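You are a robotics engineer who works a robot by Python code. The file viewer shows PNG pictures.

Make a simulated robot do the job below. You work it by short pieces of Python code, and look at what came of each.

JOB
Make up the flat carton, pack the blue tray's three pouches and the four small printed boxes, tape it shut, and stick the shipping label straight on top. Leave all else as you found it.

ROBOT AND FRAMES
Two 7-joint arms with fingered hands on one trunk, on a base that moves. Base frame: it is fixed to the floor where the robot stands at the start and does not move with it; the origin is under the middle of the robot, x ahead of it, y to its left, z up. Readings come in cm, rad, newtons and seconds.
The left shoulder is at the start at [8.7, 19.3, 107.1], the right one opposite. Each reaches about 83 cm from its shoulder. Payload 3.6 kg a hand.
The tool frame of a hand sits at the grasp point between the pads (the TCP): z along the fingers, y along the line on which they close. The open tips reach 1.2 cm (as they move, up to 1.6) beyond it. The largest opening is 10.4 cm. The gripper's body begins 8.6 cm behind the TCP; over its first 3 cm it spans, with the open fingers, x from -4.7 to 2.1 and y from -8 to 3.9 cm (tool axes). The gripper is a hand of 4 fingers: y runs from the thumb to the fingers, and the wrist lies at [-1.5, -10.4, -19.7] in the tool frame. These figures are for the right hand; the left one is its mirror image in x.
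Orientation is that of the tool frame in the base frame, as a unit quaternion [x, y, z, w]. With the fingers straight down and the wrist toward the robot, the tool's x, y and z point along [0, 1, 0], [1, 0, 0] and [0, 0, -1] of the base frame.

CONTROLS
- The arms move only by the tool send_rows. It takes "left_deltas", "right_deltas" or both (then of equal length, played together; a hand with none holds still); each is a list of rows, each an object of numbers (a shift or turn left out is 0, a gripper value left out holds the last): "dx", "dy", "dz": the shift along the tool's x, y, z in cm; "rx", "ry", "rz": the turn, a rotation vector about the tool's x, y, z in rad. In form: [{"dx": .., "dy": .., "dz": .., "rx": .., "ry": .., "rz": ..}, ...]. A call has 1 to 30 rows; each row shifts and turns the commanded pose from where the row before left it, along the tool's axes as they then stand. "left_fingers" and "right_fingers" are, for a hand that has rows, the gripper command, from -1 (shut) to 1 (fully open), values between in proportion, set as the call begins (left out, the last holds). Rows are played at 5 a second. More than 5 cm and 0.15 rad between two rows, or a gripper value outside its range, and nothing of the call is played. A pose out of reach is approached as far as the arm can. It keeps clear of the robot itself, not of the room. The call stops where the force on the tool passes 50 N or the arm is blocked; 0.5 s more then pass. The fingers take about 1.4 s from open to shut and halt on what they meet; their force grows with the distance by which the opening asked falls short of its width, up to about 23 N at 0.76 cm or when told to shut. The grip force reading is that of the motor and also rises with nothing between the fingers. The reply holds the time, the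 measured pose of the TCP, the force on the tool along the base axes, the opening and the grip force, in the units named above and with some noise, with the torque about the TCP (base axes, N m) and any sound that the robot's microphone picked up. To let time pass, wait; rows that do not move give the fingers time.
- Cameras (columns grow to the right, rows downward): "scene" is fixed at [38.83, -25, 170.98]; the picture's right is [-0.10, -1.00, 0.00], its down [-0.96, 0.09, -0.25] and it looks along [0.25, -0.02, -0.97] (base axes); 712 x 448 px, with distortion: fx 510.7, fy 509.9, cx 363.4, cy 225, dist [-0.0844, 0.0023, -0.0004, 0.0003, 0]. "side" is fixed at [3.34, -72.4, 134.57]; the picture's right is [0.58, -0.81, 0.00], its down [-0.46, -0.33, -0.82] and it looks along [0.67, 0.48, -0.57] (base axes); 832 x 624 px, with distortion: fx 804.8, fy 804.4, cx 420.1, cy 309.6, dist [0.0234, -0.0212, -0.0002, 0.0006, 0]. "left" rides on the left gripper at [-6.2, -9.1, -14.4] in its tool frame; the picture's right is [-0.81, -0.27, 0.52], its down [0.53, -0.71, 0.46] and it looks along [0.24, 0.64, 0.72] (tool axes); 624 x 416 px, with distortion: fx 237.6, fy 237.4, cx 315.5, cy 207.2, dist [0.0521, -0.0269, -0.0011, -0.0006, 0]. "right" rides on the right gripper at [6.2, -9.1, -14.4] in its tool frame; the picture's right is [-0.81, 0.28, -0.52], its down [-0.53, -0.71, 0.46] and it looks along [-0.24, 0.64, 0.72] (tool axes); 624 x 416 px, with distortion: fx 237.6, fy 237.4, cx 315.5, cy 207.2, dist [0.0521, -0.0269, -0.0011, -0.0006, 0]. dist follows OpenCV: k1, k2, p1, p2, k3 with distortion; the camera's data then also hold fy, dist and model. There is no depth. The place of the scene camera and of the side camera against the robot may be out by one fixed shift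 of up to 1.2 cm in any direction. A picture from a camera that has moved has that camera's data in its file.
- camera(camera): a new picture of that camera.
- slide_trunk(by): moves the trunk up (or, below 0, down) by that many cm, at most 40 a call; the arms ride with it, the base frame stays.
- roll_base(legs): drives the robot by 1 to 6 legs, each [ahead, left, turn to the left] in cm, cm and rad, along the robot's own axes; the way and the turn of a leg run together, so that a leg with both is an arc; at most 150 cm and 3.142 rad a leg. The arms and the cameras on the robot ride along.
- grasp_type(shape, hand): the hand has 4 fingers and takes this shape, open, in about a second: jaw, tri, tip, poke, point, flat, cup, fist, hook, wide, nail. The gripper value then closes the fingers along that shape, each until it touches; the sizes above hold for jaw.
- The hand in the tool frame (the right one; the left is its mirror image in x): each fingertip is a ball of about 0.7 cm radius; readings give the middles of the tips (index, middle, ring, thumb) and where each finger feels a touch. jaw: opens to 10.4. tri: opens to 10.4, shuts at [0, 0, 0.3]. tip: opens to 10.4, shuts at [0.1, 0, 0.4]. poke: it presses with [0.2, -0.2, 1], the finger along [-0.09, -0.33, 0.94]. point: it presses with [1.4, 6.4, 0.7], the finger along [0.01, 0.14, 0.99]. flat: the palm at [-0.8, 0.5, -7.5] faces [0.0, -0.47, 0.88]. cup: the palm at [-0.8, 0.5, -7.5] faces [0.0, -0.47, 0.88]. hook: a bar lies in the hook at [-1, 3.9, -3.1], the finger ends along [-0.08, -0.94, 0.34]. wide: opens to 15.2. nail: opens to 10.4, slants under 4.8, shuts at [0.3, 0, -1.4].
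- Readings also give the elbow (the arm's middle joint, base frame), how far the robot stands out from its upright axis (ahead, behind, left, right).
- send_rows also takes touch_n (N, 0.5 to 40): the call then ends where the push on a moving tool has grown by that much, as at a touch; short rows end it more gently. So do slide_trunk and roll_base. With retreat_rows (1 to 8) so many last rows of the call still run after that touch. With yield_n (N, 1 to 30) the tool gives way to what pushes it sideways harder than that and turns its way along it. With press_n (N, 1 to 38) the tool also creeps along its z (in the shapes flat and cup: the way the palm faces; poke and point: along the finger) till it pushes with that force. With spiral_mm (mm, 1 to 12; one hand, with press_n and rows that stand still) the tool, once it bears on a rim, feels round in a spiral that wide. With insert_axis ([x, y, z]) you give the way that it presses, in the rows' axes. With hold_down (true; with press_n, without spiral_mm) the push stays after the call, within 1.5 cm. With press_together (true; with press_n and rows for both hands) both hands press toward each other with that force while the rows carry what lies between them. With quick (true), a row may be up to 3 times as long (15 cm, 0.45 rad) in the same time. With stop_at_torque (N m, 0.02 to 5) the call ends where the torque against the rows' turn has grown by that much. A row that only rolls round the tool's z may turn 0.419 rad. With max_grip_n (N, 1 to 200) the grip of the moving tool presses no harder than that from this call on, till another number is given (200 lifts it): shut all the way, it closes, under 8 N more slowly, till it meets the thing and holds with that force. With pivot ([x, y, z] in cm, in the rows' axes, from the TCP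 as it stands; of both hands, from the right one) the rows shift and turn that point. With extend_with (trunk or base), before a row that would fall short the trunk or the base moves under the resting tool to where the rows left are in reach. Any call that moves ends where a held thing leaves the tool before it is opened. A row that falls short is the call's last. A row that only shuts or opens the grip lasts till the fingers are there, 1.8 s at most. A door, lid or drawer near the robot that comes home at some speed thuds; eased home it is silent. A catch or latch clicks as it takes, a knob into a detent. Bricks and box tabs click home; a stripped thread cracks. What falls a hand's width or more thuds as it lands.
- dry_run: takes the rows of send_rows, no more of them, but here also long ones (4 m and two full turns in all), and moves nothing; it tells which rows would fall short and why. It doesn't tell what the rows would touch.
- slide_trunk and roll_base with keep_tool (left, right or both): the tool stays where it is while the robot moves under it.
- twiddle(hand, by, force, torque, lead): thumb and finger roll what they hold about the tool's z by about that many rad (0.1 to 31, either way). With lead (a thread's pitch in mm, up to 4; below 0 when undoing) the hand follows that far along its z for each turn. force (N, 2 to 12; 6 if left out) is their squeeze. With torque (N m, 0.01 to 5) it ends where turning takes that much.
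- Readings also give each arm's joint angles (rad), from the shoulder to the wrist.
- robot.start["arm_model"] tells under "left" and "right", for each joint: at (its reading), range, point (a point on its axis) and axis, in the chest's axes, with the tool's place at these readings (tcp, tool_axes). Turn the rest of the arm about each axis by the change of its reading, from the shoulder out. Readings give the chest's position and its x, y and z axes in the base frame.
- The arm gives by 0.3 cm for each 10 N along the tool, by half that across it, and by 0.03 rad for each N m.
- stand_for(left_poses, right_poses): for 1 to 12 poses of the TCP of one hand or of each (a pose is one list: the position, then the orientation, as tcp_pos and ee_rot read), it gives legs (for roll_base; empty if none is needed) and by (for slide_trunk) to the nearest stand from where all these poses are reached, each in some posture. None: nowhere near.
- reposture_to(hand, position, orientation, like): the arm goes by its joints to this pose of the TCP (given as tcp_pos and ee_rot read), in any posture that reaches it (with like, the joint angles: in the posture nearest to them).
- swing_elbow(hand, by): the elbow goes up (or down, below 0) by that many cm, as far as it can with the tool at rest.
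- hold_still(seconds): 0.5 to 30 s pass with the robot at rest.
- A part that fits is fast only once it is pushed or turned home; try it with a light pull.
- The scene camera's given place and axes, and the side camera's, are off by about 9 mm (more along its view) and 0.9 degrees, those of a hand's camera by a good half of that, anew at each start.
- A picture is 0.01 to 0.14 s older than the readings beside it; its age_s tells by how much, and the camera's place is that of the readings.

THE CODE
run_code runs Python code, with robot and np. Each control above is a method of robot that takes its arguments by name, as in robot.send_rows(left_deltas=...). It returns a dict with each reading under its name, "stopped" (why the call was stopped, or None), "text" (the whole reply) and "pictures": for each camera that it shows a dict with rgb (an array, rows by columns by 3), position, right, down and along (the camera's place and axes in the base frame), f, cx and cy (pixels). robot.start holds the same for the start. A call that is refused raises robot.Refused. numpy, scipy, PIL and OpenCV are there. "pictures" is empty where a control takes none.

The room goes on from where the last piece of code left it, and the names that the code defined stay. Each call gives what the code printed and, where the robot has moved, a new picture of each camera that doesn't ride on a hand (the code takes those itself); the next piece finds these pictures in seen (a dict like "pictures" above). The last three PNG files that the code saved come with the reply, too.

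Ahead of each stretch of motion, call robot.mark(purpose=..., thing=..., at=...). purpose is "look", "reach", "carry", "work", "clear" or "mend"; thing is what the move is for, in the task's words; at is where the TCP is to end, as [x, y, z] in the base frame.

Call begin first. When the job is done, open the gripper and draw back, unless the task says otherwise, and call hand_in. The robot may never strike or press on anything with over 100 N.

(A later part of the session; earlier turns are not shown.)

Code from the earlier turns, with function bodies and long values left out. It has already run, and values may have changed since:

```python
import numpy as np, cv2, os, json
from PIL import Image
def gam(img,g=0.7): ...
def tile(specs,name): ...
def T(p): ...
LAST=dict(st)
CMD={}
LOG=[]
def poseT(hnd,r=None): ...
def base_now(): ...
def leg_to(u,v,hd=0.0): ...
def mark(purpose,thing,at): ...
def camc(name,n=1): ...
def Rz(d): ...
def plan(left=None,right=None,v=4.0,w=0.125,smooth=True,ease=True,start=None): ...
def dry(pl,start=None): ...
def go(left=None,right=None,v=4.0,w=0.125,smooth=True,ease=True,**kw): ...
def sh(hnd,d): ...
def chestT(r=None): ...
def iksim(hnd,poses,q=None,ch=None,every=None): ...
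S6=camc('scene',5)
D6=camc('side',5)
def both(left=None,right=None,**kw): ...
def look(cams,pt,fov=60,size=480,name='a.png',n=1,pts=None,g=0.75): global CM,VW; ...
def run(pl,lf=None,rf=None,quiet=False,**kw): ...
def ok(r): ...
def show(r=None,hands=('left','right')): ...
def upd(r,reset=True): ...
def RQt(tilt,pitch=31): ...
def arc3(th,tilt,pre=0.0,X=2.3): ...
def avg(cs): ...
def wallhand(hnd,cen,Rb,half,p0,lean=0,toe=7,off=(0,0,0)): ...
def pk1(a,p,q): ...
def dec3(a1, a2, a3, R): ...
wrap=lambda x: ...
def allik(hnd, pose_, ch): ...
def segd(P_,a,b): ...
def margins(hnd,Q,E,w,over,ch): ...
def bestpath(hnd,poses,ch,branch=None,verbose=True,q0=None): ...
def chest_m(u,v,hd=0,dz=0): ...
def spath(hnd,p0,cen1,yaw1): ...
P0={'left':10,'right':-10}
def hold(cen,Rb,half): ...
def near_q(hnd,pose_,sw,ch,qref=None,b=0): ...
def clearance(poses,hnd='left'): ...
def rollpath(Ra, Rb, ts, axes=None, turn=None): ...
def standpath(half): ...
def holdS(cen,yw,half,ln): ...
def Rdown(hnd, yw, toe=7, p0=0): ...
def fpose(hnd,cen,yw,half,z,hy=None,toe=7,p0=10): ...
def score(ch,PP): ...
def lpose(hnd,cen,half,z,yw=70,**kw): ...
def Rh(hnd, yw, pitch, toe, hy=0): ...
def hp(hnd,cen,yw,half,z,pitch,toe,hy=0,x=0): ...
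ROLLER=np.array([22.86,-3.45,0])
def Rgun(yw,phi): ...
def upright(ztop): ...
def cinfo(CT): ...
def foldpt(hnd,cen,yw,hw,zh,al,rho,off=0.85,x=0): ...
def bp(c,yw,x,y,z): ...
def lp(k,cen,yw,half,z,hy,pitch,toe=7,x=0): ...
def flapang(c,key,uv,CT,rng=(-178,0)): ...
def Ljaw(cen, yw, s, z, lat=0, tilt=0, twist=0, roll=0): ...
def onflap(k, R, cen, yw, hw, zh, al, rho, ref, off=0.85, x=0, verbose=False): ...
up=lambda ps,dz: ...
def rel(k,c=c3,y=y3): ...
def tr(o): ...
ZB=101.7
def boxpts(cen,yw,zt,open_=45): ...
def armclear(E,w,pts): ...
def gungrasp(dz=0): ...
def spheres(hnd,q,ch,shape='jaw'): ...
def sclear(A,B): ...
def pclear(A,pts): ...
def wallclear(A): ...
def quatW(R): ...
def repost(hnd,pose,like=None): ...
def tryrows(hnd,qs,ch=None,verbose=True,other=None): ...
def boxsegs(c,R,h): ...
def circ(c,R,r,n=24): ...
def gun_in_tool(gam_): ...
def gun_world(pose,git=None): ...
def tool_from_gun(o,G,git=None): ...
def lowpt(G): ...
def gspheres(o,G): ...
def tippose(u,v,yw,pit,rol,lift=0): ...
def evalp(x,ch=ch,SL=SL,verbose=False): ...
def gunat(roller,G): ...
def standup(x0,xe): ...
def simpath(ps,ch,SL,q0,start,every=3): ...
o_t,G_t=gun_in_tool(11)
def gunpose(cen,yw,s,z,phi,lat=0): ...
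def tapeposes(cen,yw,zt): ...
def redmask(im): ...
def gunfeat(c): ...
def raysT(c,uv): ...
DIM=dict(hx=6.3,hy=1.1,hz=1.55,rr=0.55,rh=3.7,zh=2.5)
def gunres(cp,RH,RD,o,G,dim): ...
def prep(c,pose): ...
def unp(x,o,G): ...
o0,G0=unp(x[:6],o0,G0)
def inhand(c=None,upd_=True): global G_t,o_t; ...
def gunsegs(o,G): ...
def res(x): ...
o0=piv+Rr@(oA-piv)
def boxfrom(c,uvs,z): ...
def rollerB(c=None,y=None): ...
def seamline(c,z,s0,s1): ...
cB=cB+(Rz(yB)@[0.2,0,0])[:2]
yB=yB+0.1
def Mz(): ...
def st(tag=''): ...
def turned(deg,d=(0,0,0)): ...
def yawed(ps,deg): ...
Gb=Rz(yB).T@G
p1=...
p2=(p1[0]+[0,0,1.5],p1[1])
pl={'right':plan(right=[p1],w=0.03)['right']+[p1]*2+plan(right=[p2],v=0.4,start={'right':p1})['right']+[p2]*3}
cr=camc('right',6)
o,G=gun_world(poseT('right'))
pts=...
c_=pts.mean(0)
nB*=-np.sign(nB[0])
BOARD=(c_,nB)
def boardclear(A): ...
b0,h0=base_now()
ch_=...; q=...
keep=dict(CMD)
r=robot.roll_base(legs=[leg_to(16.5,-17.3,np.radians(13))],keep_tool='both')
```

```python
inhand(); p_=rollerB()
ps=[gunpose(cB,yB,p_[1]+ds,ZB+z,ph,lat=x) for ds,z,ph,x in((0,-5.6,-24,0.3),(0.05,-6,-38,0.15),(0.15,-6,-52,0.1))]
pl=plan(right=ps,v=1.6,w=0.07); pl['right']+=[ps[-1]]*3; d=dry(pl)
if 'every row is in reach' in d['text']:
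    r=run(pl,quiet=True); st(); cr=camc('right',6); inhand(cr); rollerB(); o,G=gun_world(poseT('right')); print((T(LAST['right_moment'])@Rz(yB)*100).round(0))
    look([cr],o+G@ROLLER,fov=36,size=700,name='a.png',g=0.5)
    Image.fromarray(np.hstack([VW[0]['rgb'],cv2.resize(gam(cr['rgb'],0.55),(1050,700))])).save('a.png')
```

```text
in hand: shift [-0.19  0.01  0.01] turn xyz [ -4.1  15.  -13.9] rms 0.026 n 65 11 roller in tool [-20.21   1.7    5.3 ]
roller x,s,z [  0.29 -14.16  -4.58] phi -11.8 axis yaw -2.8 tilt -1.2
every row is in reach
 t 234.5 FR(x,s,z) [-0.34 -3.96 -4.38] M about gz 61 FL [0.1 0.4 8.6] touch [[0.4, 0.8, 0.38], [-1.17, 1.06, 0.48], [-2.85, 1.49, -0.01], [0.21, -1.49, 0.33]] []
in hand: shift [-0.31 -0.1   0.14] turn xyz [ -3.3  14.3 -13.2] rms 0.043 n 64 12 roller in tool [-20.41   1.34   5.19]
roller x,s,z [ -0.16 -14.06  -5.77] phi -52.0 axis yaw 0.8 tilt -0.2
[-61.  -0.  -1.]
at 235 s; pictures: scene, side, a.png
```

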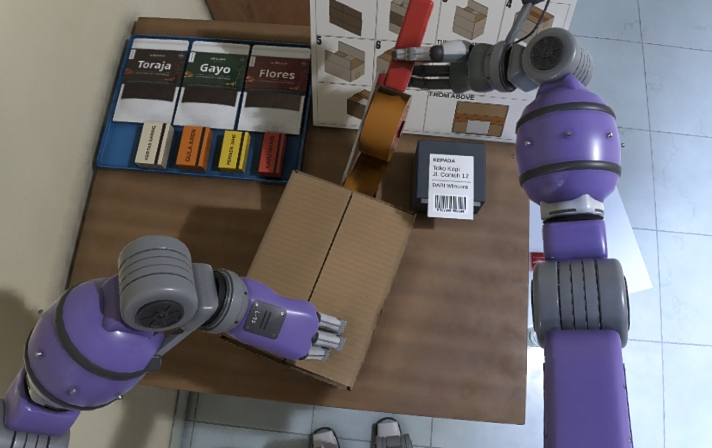

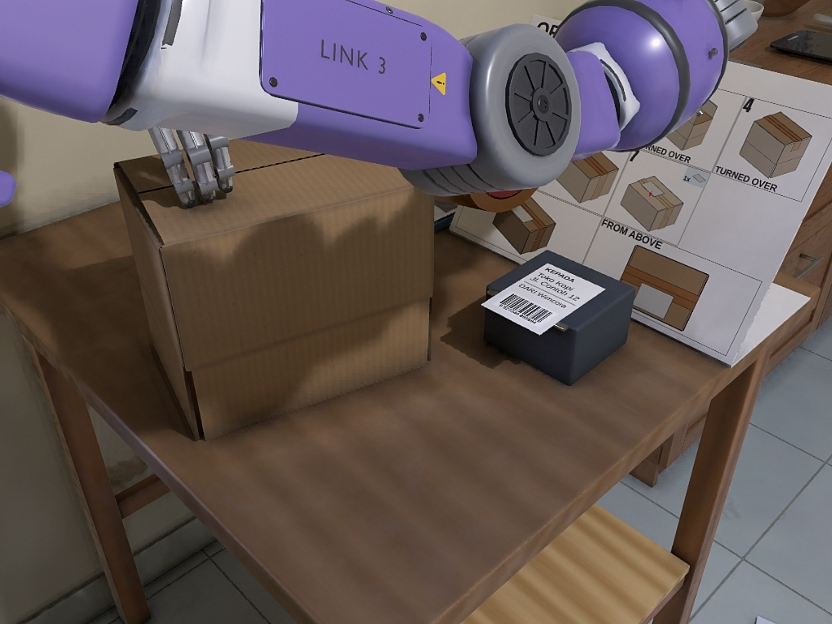

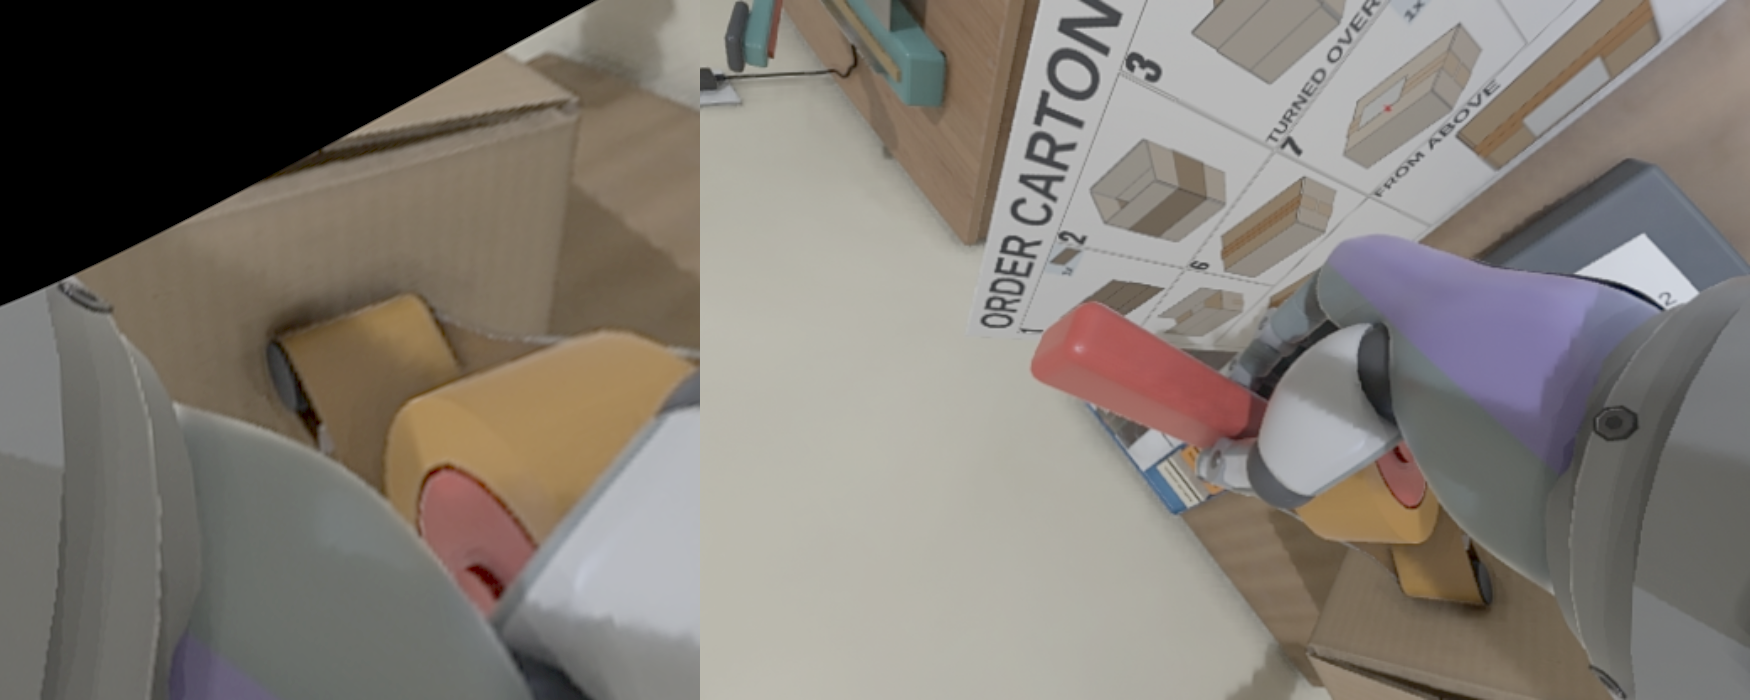

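```python
p1=turned(0,(0,1.0,-0.2)); l1=sh('left',[0,0,-0.5])
pl={'right':plan(right=[p1],v=0.3)['right']+[p1]*4}; pl['left']=[l1]*len(pl['right'])
r=run(pl,quiet=True); st('pressed'); inhand(); rollerB()
p2=turned(0,(0,-0.3,1.2)); pl={'right':plan(right=[p2],v=0.3)['right']+[p2]*3}
r=run(pl,quiet=True); st('rolled'); cr=camc('right',6); inhand(cr); rollerB(); o,G=gun_world(poseT('right'))
look([cr],o+G@ROLLER,fov=30,size=700,name='a.png',g=0.5)
Image.fromarray(np.hstack([VW[0]['rgb'],cv2.resize(gam(cr['rgb'],0.55),(1050,700))])).save('a.png')
```

```text
pressed t 236.4 FR(x,s,z) [ 0.11 -6.1  -3.8 ] M about gz 80 FL [ 0.5  0.9 12.8] touch [[0.56, 0.77, 0.39], [-1.27, 1.36, 0.54], [-2.91, 1.71, -0.04], [0.08, -1.48, 0.27]] ['heard: rip']
in hand: shift [-0.39 -0.21  0.11] turn xyz [ -4.1  15.2 -17.7] rms 0.068 n 61 8 roller in tool [-20.24   2.84   5.41]
roller x,s,z [  0.2  -14.08  -7.57] phi -47.1 axis yaw -0.3 tilt -0.7
rolled t 238.3 FR(x,s,z) [ 0.23 -3.45 -4.41] M about gz 70 FL [ 0.7  0.7 12.5] touch [[0.51, 0.68, 0.39], [-1.28, 1.31, 0.55], [-2.89, 1.72, 0.05], [0.1, -1.48, 0.34]] []
in hand: shift [-0.33 -0.03  0.05] turn xyz [ -4.6  15.4 -17. ] rms 0.037 n 61 8 roller in tool [-20.18   2.81   5.45]
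roller x,s,z [  0.1  -14.17  -6.18] phi -47.9 axis yaw -0.5 tilt -0.3
at 238 s; pictures: scene, side, a.png
```

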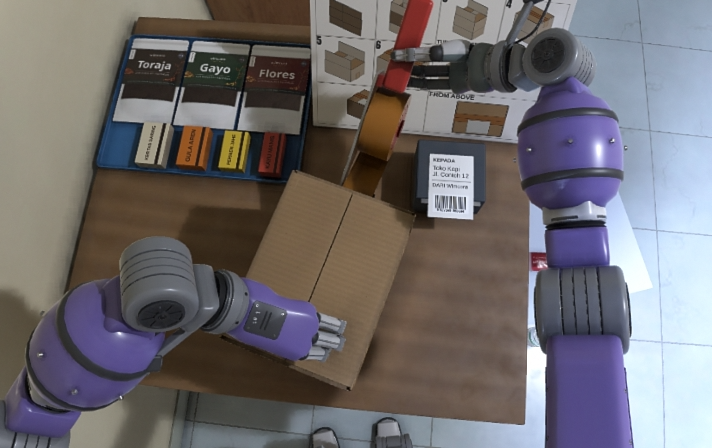

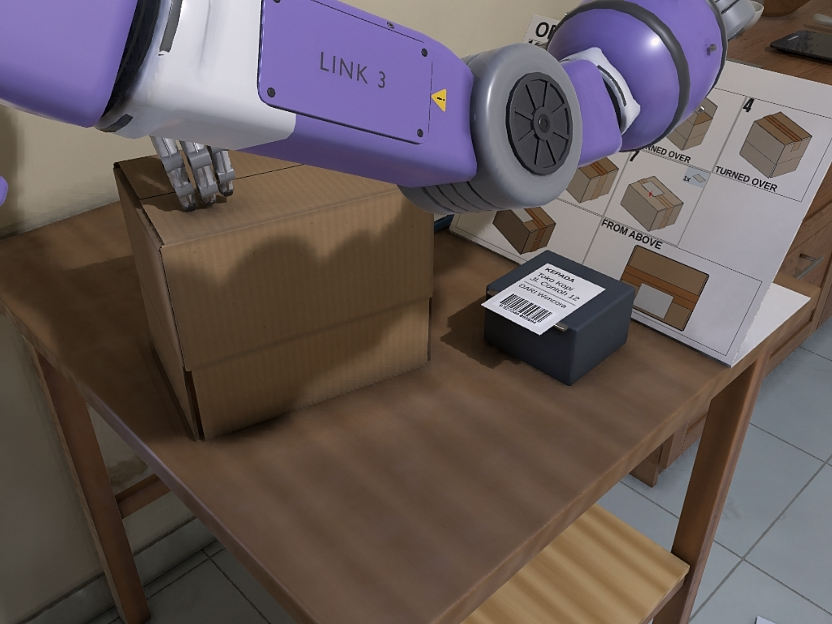

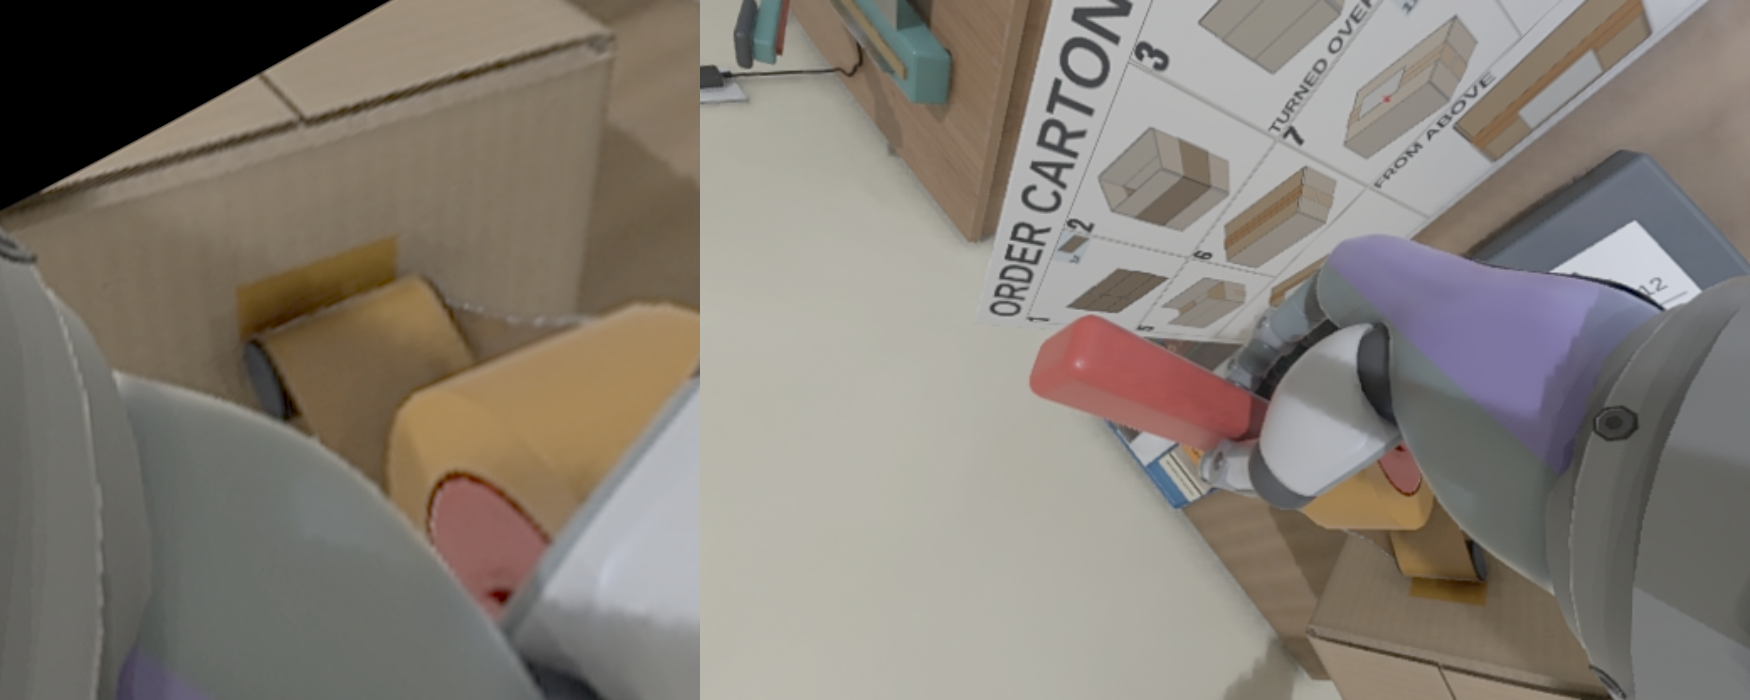

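```python
def onwall(c,uv,s_):
    cp=(T(c['position'])-[cB[0],cB[1],ZB])@Rz(yB); d=raysT(c,[np.array(uv,float)])[0]@Rz(yB); return cp+d*(s_-cp[1])/d[1]
for uv in((238,287),(398,236),(301,123),(612,40),(243,335),(396,280)): print(uv,onwall(VW[0],uv,-12.85).round(2))
print(LOG[-2]['text'][-300:]); print(LOG[-1]['text'][-200:])
cr=camc('right',10); o,G=gun_world(poseT('right'))
look([cr],o+G@ROLLER,fov=16,size=900,name='a.png',g=0.45)
cd=camc('side',4); tile([(gam(cd['rgb'],0.5),410,180,500,260,9,20,None)],'b.png')
```

```text
(238, 287) [ -2.45 -12.85  -3.98]
(398, 236) [  2.31 -12.85  -4.03]
(301, 123) [ -0.51 -12.85   0.34]
(612, 40) [  8.78 -12.85   0.18]
(243, 335) [ -2.41 -12.85  -5.64]
(396, 280) [  2.29 -12.85  -5.54]
the tool's z of: [0.175, -1.571]
trunk travel left (down, up): [-51.7, 1.9]
robot x, y, heading: [13.77, -19.08, 0.062]
stands out: [68.8, 26.0, 41.5, 42.4]
chest position: [13.73, -19.41, 129.98]
chest axes: [[0.9776, 0.0636, -0.2009], [-0.0649, 0.9979, 0.0003], [0.2005, 0.0128, 0.9796]]
heard: rip
heading: [13.77, -19.08, 0.062]
stands out: [68.9, 26.0, 41.5, 42.5]
chest position: [13.71, -19.4, 129.97]
chest axes: [[0.9776, 0.0636, -0.2007], [-0.0649, 0.9979, 0.0002], [0.2003, 0.0129, 0.9796]]
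at 238 s; pictures: a.png, b.png
```

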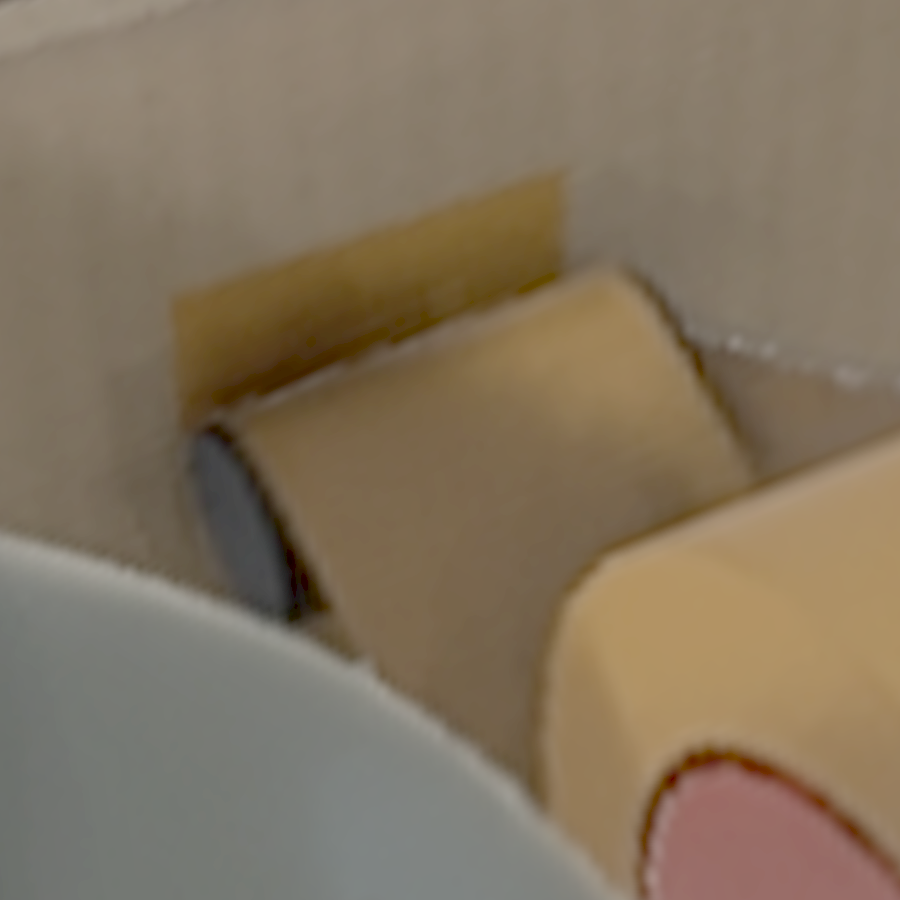

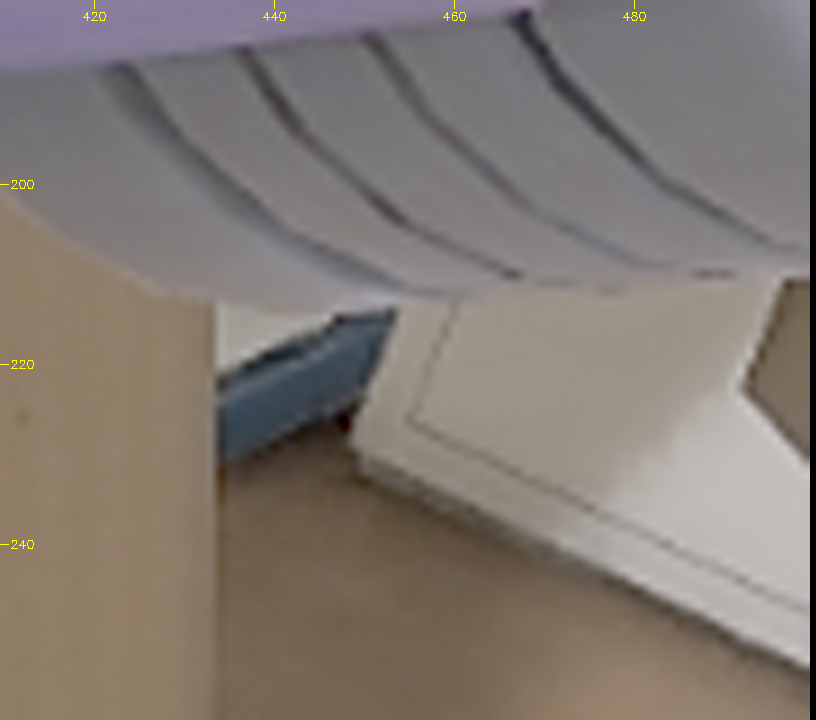

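```python
p2=turned(0,(0,0.15,3.0)); pl={'right':plan(right=[p2],v=0.5)['right']+[p2]*3}
r=run(pl,quiet=True); st('rolled'); cr=camc('right',6); inhand(cr); rollerB(); o,G=gun_world(poseT('right'))
look([cr],o+G@ROLLER,fov=30,size=700,name='a.png',g=0.5)
Image.fromarray(np.hstack([VW[0]['rgb'],cv2.resize(gam(cr['rgb'],0.55),(1050,700))])).save('a.png')
```

```text
rolled t 240.6 FR(x,s,z) [ 0.03 -4.18 -4.81] M about gz 80 FL [ 0.3  1.  12.6] touch [[0.52, 0.67, 0.41], [-1.31, 1.31, 0.62], [-2.84, 1.7, 0.05], [0.14, -1.48, 0.31]] ['heard: rip']
in hand: shift [-0.23 -0.01  0.01] turn xyz [ -3.6  14.5 -17.7] rms 0.028 n 61 8 roller in tool [-20.13   3.03   5.09]
roller x,s,z [ -0.09 -14.18  -3.47] phi -47.1 axis yaw 0.6 tilt -0.6
at 241 s; pictures: scene, side, a.png
```

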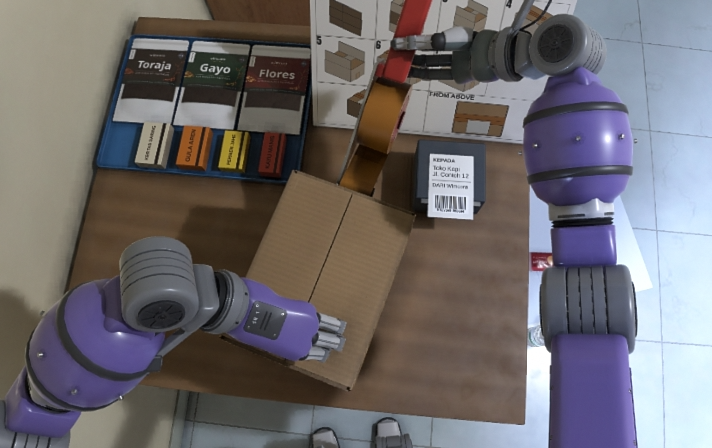

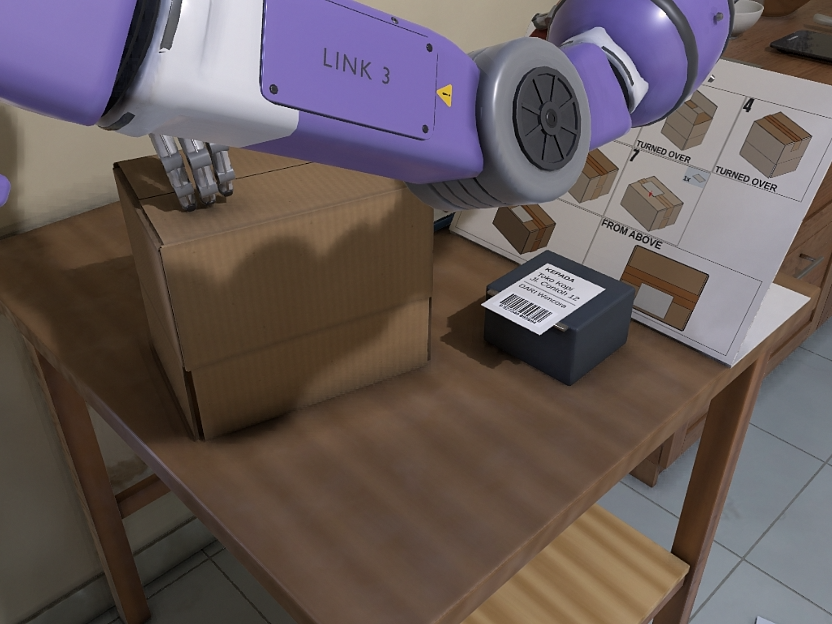

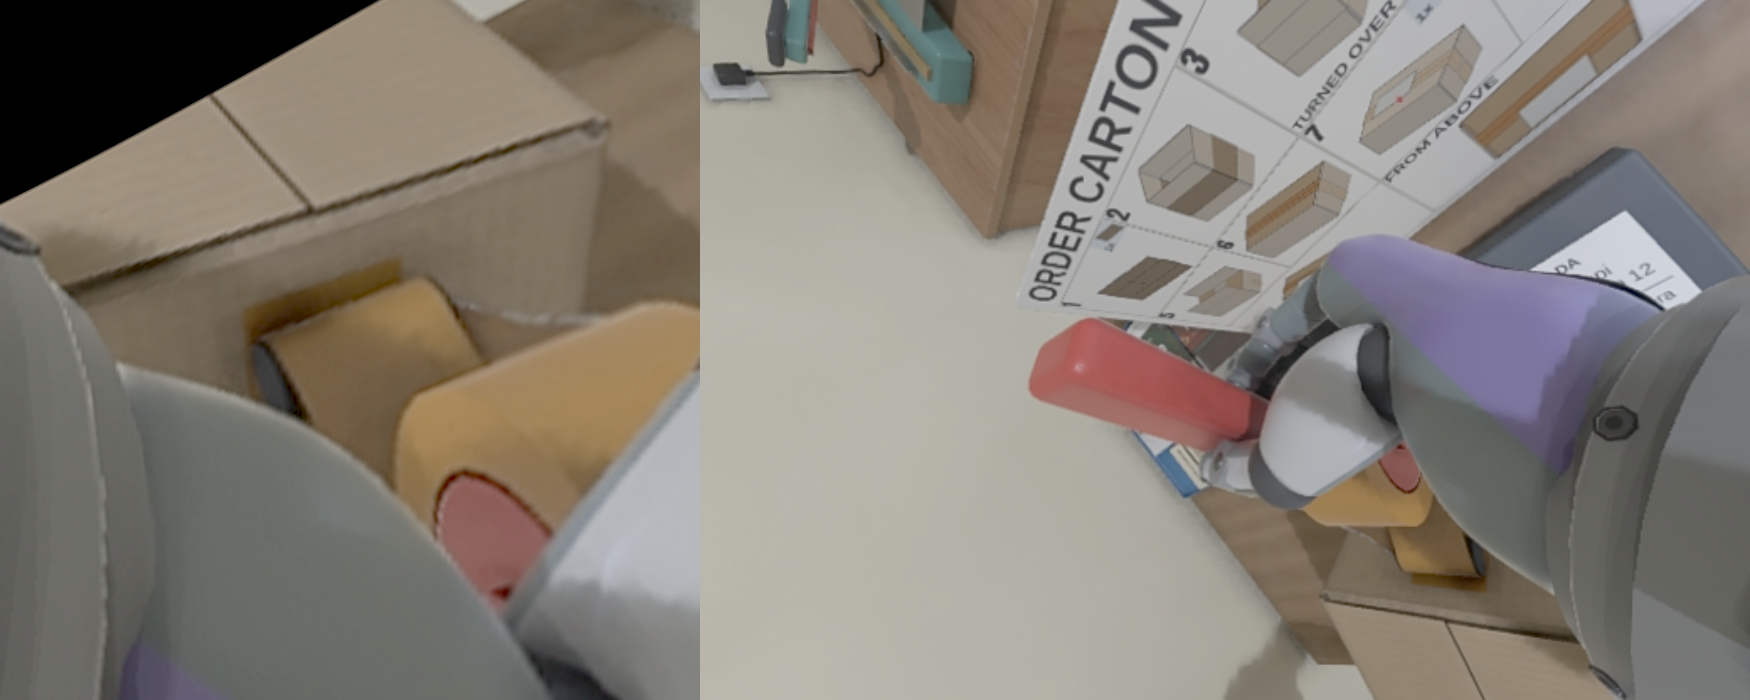

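```python
cs=camc('scene',3); k_=seamline(cs,101.9,-11.5,4)
cB=cB+(Rz(yB)@[k_[1],0,0])[:2]; yB=yB-np.degrees(k_[0]); print(cB,yB)
def git(dl,gam_=15.0,tw=None):
    tw=(-3.8 if dl<-10 else (0.22*dl-1.0)) if tw is None else tw
    return unp(np.r_[-0.22,-0.02,0.05,np.radians([tw,gam_,dl])],o0,G0)
def gp(s,z,phi,dl,lat=0,gam_=15.0):
    G=Rgun(yB,phi); o=bp(cB,yB,lat,s,ZB+z)-G@ROLLER; return tool_from_gun(o,G,git(dl,gam_))
inhand(); rollerB()
print(gp(-14.18,-3.47,-47.1,-17.7,0.2,14.5)[0]-poseT('right')[0], CMD['right'][0]-poseT('right')[0])
W1=[(-14.15,-0.9,-46,-17.5),(-13.9,0.5,-38,-6),(-13.0,1.6,-15,4),(-12.0,1.7,8,8),(-11.4,1.2,21,1),(-10.5,1.2,27,-7),(-5,1.2,27,-7)]
ps=[gp(*w_) for w_ in W1]; ch=chestT(); SL=spheres('left',np.array(LAST['left_joint angles']),ch)
pl=plan(right=ps,v=2.5,w=0.1); o=iksim('right',pl['right'])
for i in list(range(0,len(o),3))+[len(o)-1]:
    S_=np.vstack([spheres('right',o[i][0],ch),gspheres(*gun_world(pl['right'][i],git(-7)))]); print(i,o[i][0].round(2),'err %.1f'%o[i][1],pl['right'][i][0].round(0),'elb',o[i][2].round(0),'left %.1f'%sclear(S_,SL))
W2=[(-5,1.2,27,-7),(4,1.2,30,-8),(12,1.2,35,-9),(14,-5.5,55,8),(14,-5.5,35,8)]
for b in((-7,-15,5),(-4,-17,8),(-7,-19,8),(-10,-15,8)):
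    ch_=chest_m(*b,1.7); print(b,bestpath('right',[gp(*w_) for w_ in W2],ch_,branch=0,verbose=False)[1].round(2),[bestpath('left',[Ljaw(cB,yB,s_,ZB+1,l_,t_)],ch_,branch=0,verbose=False)[1].round(2)[0] for s_,l_,t_ in((8.3,0,7),(6,10.5,8),(6,10.5,20),(2,10.5,25))])
```

```text
seam x0 -0.21 slope -0.38 deg rms 0.01
[ 54.62 -10.95] 72.96335563259038
in hand: shift [-0.23 -0.01  0.01] turn xyz [ -3.6  14.5 -17.7] rms 0.028 n 61 8 roller in tool [-20.13   3.02   5.08]
roller x,s,z [  0.01 -14.17  -3.47] phi -47.1 axis yaw 0.3 tilt -0.6
[ 0.06  0.17 -0.01] [-0.09  0.14 -0.04]
0 [ 1.19  0.4  -0.23  0.9   1.22 -1.38  1.56] err 0.0 [ 85. -20. 111.] elb [ 50. -41. 116.] left 15.7
3 [ 1.09  0.46 -0.23  1.23  1.14 -1.31  1.6 ] err 0.0 [ 84. -20. 115.] elb [ 49. -43. 114.] left 17.2
6 [ 0.98  0.51 -0.24  1.56  1.02 -1.2   1.63] err 0.0 [ 81. -19. 118.] elb [ 47. -45. 112.] left 19.1
9 [ 0.87  0.56 -0.24  1.87  0.83 -1.12  1.67] err 0.0 [ 77. -17. 122.] elb [ 44. -47. 110.] left 20.0
12 [ 0.74  0.57 -0.26  2.15  0.58 -1.04  1.68] err 0.0 [ 72. -16. 124.] elb [ 42. -48. 108.] left 16.7
15 [ 0.6   0.55 -0.3   2.36  0.29 -0.96  1.63] err 0.0 [ 66. -14. 124.] elb [ 39. -48. 106.] left 11.6
18 [ 0.44  0.48 -0.39  2.51  0.08 -1.01  1.62] err 3.2 [ 59. -12. 123.] elb [ 35. -47. 103.] left 5.7
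21 [ 0.33  0.41 -0.51  2.51 -0.11 -1.13  1.6 ] err 14.5 [ 53. -10. 123.] elb [ 31. -45. 101.] left 1.4
21 [ 0.33  0.41 -0.51  2.51 -0.11 -1.13  1.6 ] err 14.5 [ 53. -10. 123.] elb [ 31. -45. 101.] left 1.4
(-7, -15, 5) [0.61 0.5  0.16 0.56 0.47] [np.float64(0.75), np.float64(0.07), np.float64(0.77), np.float64(0.7)]
(-4, -17, 8) [0.61 0.42 0.02 0.33 0.36] [np.float64(0.77), np.float64(0.6), np.float64(0.79), np.float64(0.78)]
(-7, -19, 8) [0.62 0.65 0.27 0.57 0.54] [np.float64(0.7), np.float64(-1.62), np.float64(0.69), np.float64(-0.26)]
(-10, -15, 8) [0.61 0.48 0.27 0.51 0.44] [np.float64(0.52), np.float64(-4.01), np.float64(-0.39), np.float64(-2.59)]
at 241 s; pictures: none, as the robot has not moved
```

```python
ps=[gp(*w_) for w_ in W1]
p1=turned(0,(0,0.05,2.6))
pl1=plan(right=[p1],v=0.7,ease=False); r=ok(run(pl1,quiet=True)); st('edge'); cr=camc('right',3); inhand(cr); rollerB(); o,G=gun_world(poseT('right'))
look([cr],o+G@ROLLER,fov=30,size=600,name='a.png',g=0.5); v1=VW[0]['rgb']
r=go(right=ps[1:4],v=2.5,w=0.1,quiet=True); st('upright'); cr=camc('right',3); inhand(cr); rollerB()
cs=camc('scene',3); cd=camc('side',2); look([cs,cr],bp(cB,yB,0,-12.5,ZB),fov=[14,36],size=600,name='a.png',g=0.5)
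Image.fromarray(np.hstack([v1,VW[0]['rgb'],VW[1]['rgb']])).save('a.png')
```

```text
edge t 241.8 FR(x,s,z) [-0.29 -4.92 -4.8 ] M about gz 78 FL [-0.2  0.7 13.6] touch [[0.48, 0.65, 0.38], [-1.37, 1.26, 0.59], [-2.91, 1.73, 0.02], [0.11, -1.5, 0.23]] ['heard: rip']
in hand: shift [-0.55 -0.07  0.09] turn xyz [ -4.2  14.9 -17.5] rms 0.054 n 62 8 roller in tool [-20.43   2.92   5.28]
roller x,s,z [  0.16 -13.98  -0.84] phi -47.3 axis yaw -0.4 tilt -0.2
upright t 245.5 FR(x,s,z) [ 0.27 -0.09 -3.8 ] M about gz -10 FL [ 0.4  0.4 12.3] touch [[0.5, 1.03, 0.49], [-1.21, 0.86, 0.31], [-2.61, 0.65, -0.1], [0.26, -1.22, 0.23]] []
in hand: shift [0.   0.13 0.09] turn xyz [ 0.1 13.8  8.4] rms 0.037 n 58 40 roller in tool [-19.28  -6.21   4.79]
roller x,s,z [ -0.26 -11.83   2.17] phi 7.4 axis yaw -0.7 tilt 0.8
at 245 s; pictures: scene, side, a.png
```

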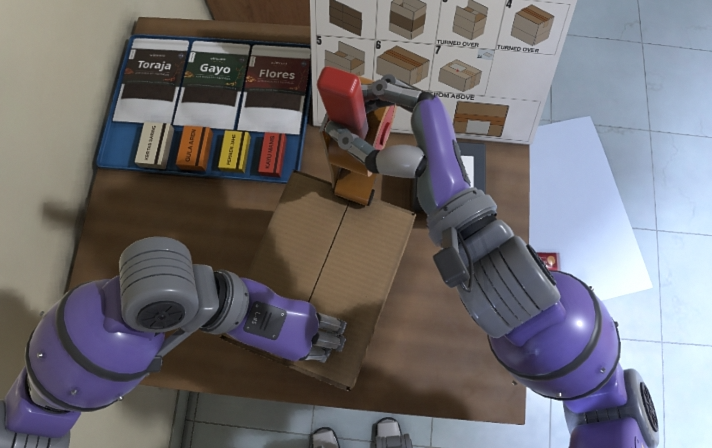

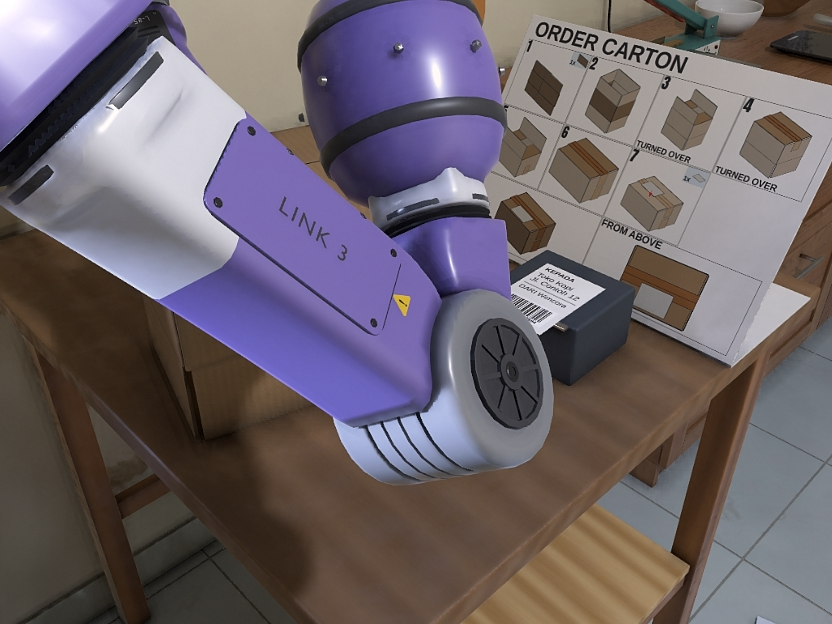

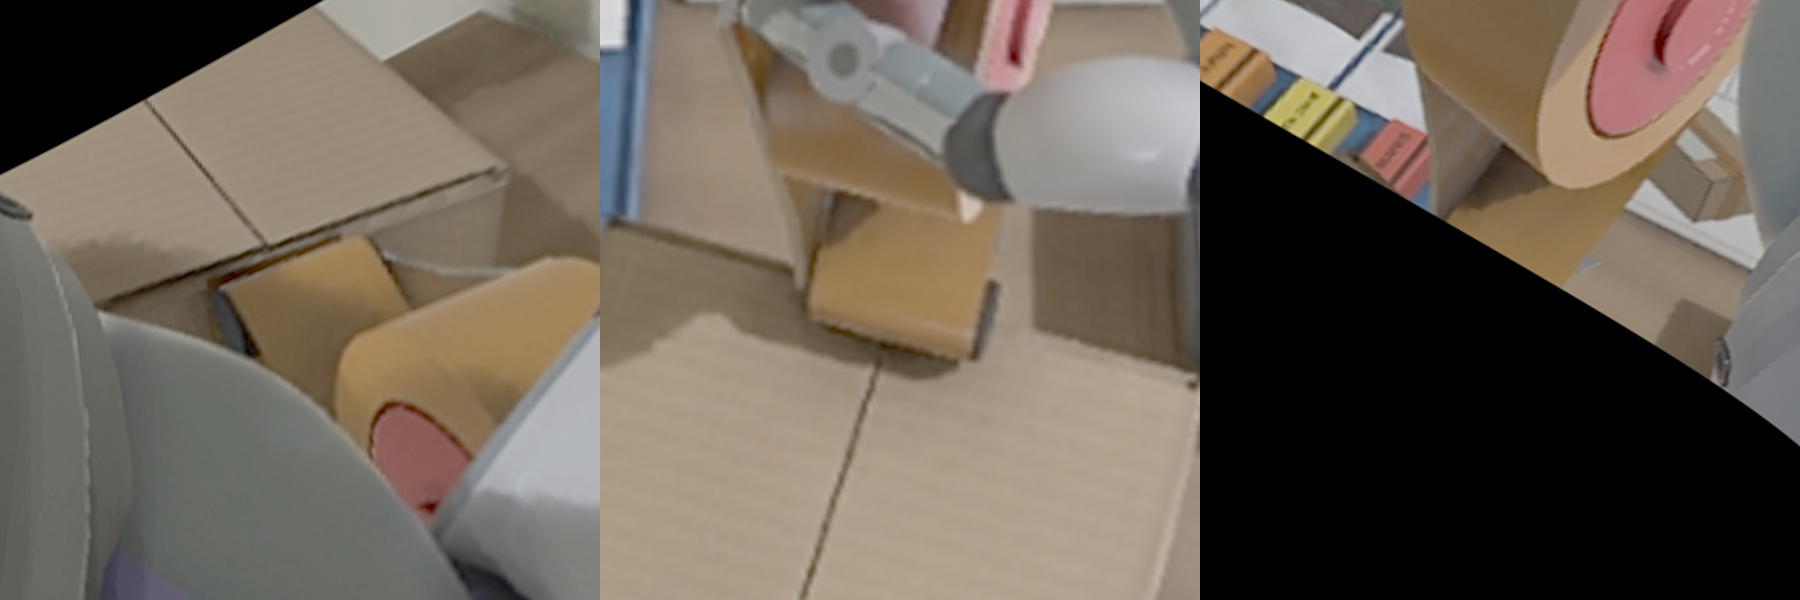

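```python
bT=(-6,-18,8); ch_=chest_m(*bT,1.7)
print(bestpath('right',[poseT('right')]+[gp(*w_) for w_ in W1[4:]+W2],ch_,branch=0,verbose=False)[1].round(2),[bestpath('left',[Ljaw(cB,yB,s_,ZB+1,l_,t_)],ch_,branch=0,verbose=False)[1].round(2)[0] for s_,l_,t_ in((8.3,0,7),(6,10.5,15),(6,10.5,20))])
keep=dict(CMD)
r=robot.roll_base(legs=[leg_to(bT[0],bT[1],np.radians(bT[2]))],keep_tool='both'); upd(r); show(r); st(); print(base_now())
for k in P0: print(k,CMD[k][0]-keep[k][0])
inhand(); rollerB(); cs=camc('scene',3); k_=seamline(cs,101.9,-9,4)
```

```text
[0.87 0.79 0.8  0.77 0.77 0.59 0.17 0.49 0.48] [np.float64(0.72), np.float64(0.65), np.float64(0.73)]
t 250.6 
L p [ 46.79  -8.62 103.04] y [-0.31 -0.95  0.01] z [ 0.12 -0.05 -0.99] F [-1.4  1.  10.8] M [ 0.01  0.08 -0.04] gap 7.07 0.1 elb [ 21.   9. 118.] q [ 1.35  0.21 -0.82  0.94  1.49 -1.61 -1.49] touch [[-1.04, 4.52, 1.13], None, None, [-0.31, -4.77, 1.11]]
R p [ 66.53 -14.43 124.66] y [ 0.92 -0.28  0.28] z [ 0.35  0.9  -0.25] F [ 0.5 -0.1 -4. ] M [ 0.04  0.14 -0.03] gap 1.22 23.1 elb [ 26. -43. 116.] q [ 1.23  0.38 -0.64  1.23  0.8  -0.42  1.18] touch [[0.54, 0.89, 0.42], [-1.12, 0.78, 0.3], [-2.66, 0.72, -0.24], [-0.09, -1.24, 0.31]]
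 t 250.6 FR(x,s,z) [ 0.04 -0.54 -4.  ] M about gz -14 FL [ 0.6  1.6 10.8] touch [[0.54, 0.89, 0.42], [-1.12, 0.78, 0.3], [-2.66, 0.72, -0.24], [-0.09, -1.24, 0.31]] []
(array([ -5.98, -18.2 ]), np.float64(0.141588974175501))
left [-0.07  0.06  0.44]
right [-0.03 -0.11  0.21]
in hand: shift [-0.72 -0.01  0.07] turn xyz [ 2.8 14.5  7. ] rms 0.057 n 54 40 roller in tool [-20.11  -5.96   4.81]
roller x,s,z [ -0.49 -12.52   1.45] phi 9.0 axis yaw 1.7 tilt 0.7
seam x0 0.02 slope 0.00 deg rms 0.01
at 251 s; pictures: scene, side
```

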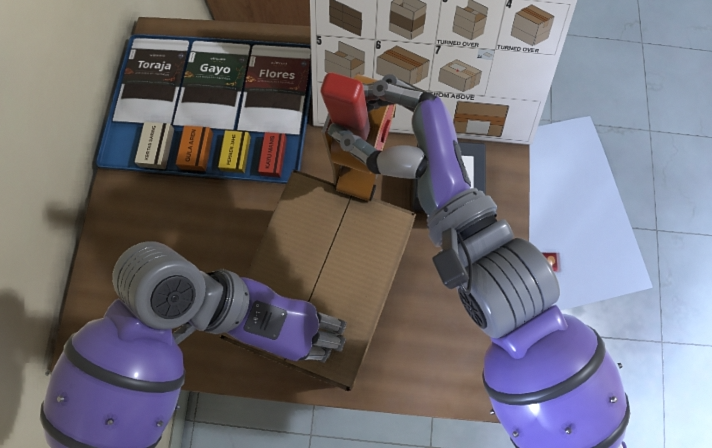

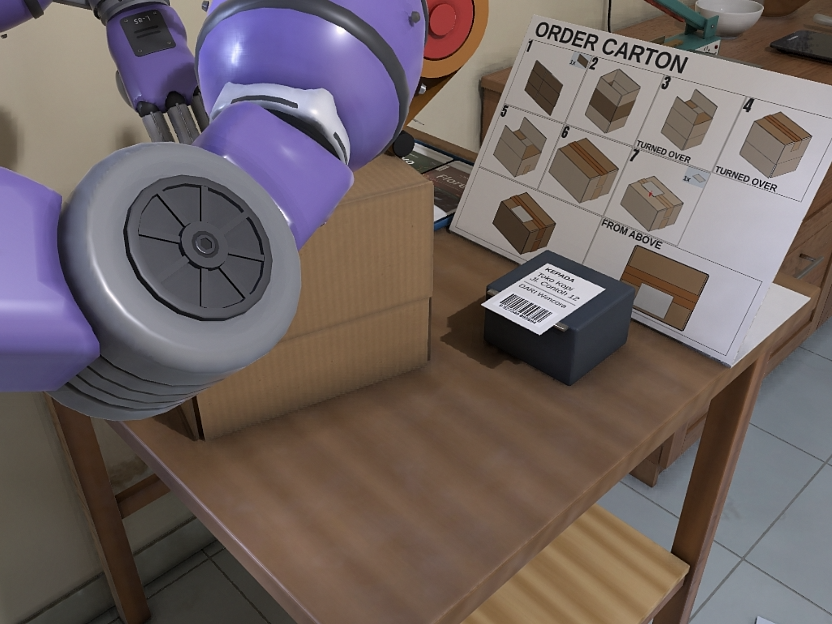

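```python
import inspect
cr=camc('right',2)
inhand(cr); p=rollerB(); st()
look(['scene','side',cr,'left'],bp(cB,yB,0,-8,ZB),[30,30,70,70],480,'a.png',2)
print(poseT('right'),CMD['right'])
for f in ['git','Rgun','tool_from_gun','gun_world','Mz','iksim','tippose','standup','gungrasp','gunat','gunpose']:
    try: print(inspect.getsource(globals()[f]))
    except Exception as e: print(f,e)
print(ROLLER,DIM)
```

```text
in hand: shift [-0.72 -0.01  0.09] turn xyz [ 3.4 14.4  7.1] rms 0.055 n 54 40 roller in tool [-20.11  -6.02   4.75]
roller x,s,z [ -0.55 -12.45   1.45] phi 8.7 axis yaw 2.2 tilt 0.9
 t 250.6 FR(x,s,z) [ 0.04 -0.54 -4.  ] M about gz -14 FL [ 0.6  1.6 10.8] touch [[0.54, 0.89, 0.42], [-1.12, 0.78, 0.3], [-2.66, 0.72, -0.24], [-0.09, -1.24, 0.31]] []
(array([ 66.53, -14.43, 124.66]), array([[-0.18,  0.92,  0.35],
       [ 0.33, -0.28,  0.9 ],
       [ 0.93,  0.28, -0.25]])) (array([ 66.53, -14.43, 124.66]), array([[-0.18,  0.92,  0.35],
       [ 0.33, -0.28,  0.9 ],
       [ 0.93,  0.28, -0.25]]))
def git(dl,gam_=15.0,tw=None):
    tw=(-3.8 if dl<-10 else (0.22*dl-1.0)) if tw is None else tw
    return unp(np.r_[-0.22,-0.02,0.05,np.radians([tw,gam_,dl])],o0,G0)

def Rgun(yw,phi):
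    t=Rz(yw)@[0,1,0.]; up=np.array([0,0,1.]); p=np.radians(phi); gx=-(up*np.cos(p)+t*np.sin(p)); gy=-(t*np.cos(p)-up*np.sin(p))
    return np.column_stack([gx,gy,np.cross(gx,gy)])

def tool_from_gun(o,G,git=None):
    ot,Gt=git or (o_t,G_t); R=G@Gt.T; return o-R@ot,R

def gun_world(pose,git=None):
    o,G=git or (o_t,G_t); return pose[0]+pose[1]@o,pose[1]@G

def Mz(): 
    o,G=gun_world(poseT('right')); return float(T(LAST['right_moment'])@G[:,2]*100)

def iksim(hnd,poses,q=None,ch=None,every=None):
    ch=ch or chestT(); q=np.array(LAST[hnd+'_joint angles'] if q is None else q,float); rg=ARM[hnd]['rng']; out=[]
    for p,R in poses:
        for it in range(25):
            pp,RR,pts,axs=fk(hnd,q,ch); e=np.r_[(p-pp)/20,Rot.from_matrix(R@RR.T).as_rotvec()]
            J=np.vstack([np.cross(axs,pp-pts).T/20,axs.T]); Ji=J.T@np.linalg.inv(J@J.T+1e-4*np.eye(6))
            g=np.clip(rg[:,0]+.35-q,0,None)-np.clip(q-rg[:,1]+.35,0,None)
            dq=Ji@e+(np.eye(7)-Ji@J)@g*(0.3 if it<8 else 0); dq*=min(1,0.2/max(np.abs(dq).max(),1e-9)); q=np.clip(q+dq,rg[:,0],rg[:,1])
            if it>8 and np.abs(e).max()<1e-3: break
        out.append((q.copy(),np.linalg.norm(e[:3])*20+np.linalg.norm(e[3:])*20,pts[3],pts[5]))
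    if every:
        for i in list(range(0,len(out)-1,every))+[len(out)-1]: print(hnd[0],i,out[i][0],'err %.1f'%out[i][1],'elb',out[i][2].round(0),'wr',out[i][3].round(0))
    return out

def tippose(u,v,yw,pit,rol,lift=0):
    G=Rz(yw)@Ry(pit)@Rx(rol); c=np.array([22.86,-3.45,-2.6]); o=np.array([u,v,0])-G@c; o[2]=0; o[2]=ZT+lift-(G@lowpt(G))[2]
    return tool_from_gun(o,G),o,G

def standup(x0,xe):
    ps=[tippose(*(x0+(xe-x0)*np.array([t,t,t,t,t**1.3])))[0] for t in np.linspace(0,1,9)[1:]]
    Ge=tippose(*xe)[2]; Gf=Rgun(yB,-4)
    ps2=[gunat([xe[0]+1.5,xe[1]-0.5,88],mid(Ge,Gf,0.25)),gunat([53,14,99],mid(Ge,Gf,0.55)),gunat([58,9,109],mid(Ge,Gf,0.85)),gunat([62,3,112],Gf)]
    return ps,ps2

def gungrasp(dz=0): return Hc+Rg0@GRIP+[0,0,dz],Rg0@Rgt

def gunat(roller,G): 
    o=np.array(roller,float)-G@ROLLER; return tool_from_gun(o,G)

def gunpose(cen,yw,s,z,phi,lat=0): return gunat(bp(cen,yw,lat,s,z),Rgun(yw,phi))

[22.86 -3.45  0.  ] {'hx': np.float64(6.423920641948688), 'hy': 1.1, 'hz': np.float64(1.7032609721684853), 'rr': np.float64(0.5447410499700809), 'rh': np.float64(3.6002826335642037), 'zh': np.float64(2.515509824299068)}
at 251 s; pictures: a.png
```

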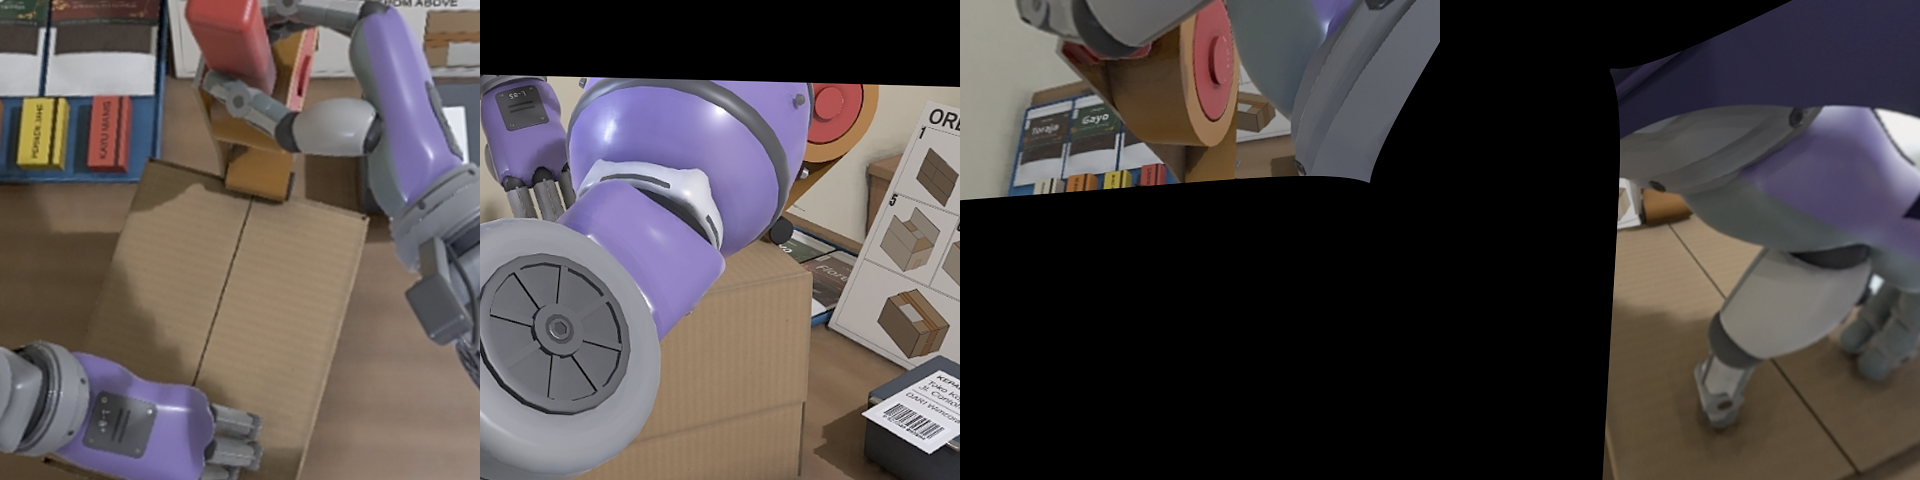

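```python
ps=[gp(-11.9,1.25,19,2,0.15,14.5),gp(-11.2,1.15,27,-7,0.15,14.5)]
for p_ in ps: print(p_[0].round(2))
pl=both(left=[up(CMD['left'],-0.35)],right=ps,v=2.0,w=0.06)
print(len(pl['right']))
mark('work','tape gun: roll tape along the bottom seam',ps[-1][0])
r=run(pl,quiet=True); st(); inhand(); rollerB()
look(['scene','side','left'],bp(cB,yB,0,-8,ZB),[30,30,70],480,'a.png',1)
```

```text
[ 62.71 -12.98 123.69]
[ 59.37 -11.96 122.88]
5
 t 252.0 FR(x,s,z) [-1.24 -2.71 -2.9 ] M about gz 31 FL [0.9 1.3 9.2] touch [[0.62, 0.5, 0.29], [-1.02, 0.94, 0.41], [-2.75, 1.2, -0.12], [-0.55, -1.45, 0.32]] []
in hand: shift [-0.78  0.    0.11] turn xyz [ -2.1  17.4 -11.1] rms 0.067 n 55 16 roller in tool [-20.65   0.64   6.24]
roller x,s,z [  1.04 -13.21   1.06] phi 31.7 axis yaw 1.9 tilt -2.0
at 252 s; pictures: scene, side, a.png
```

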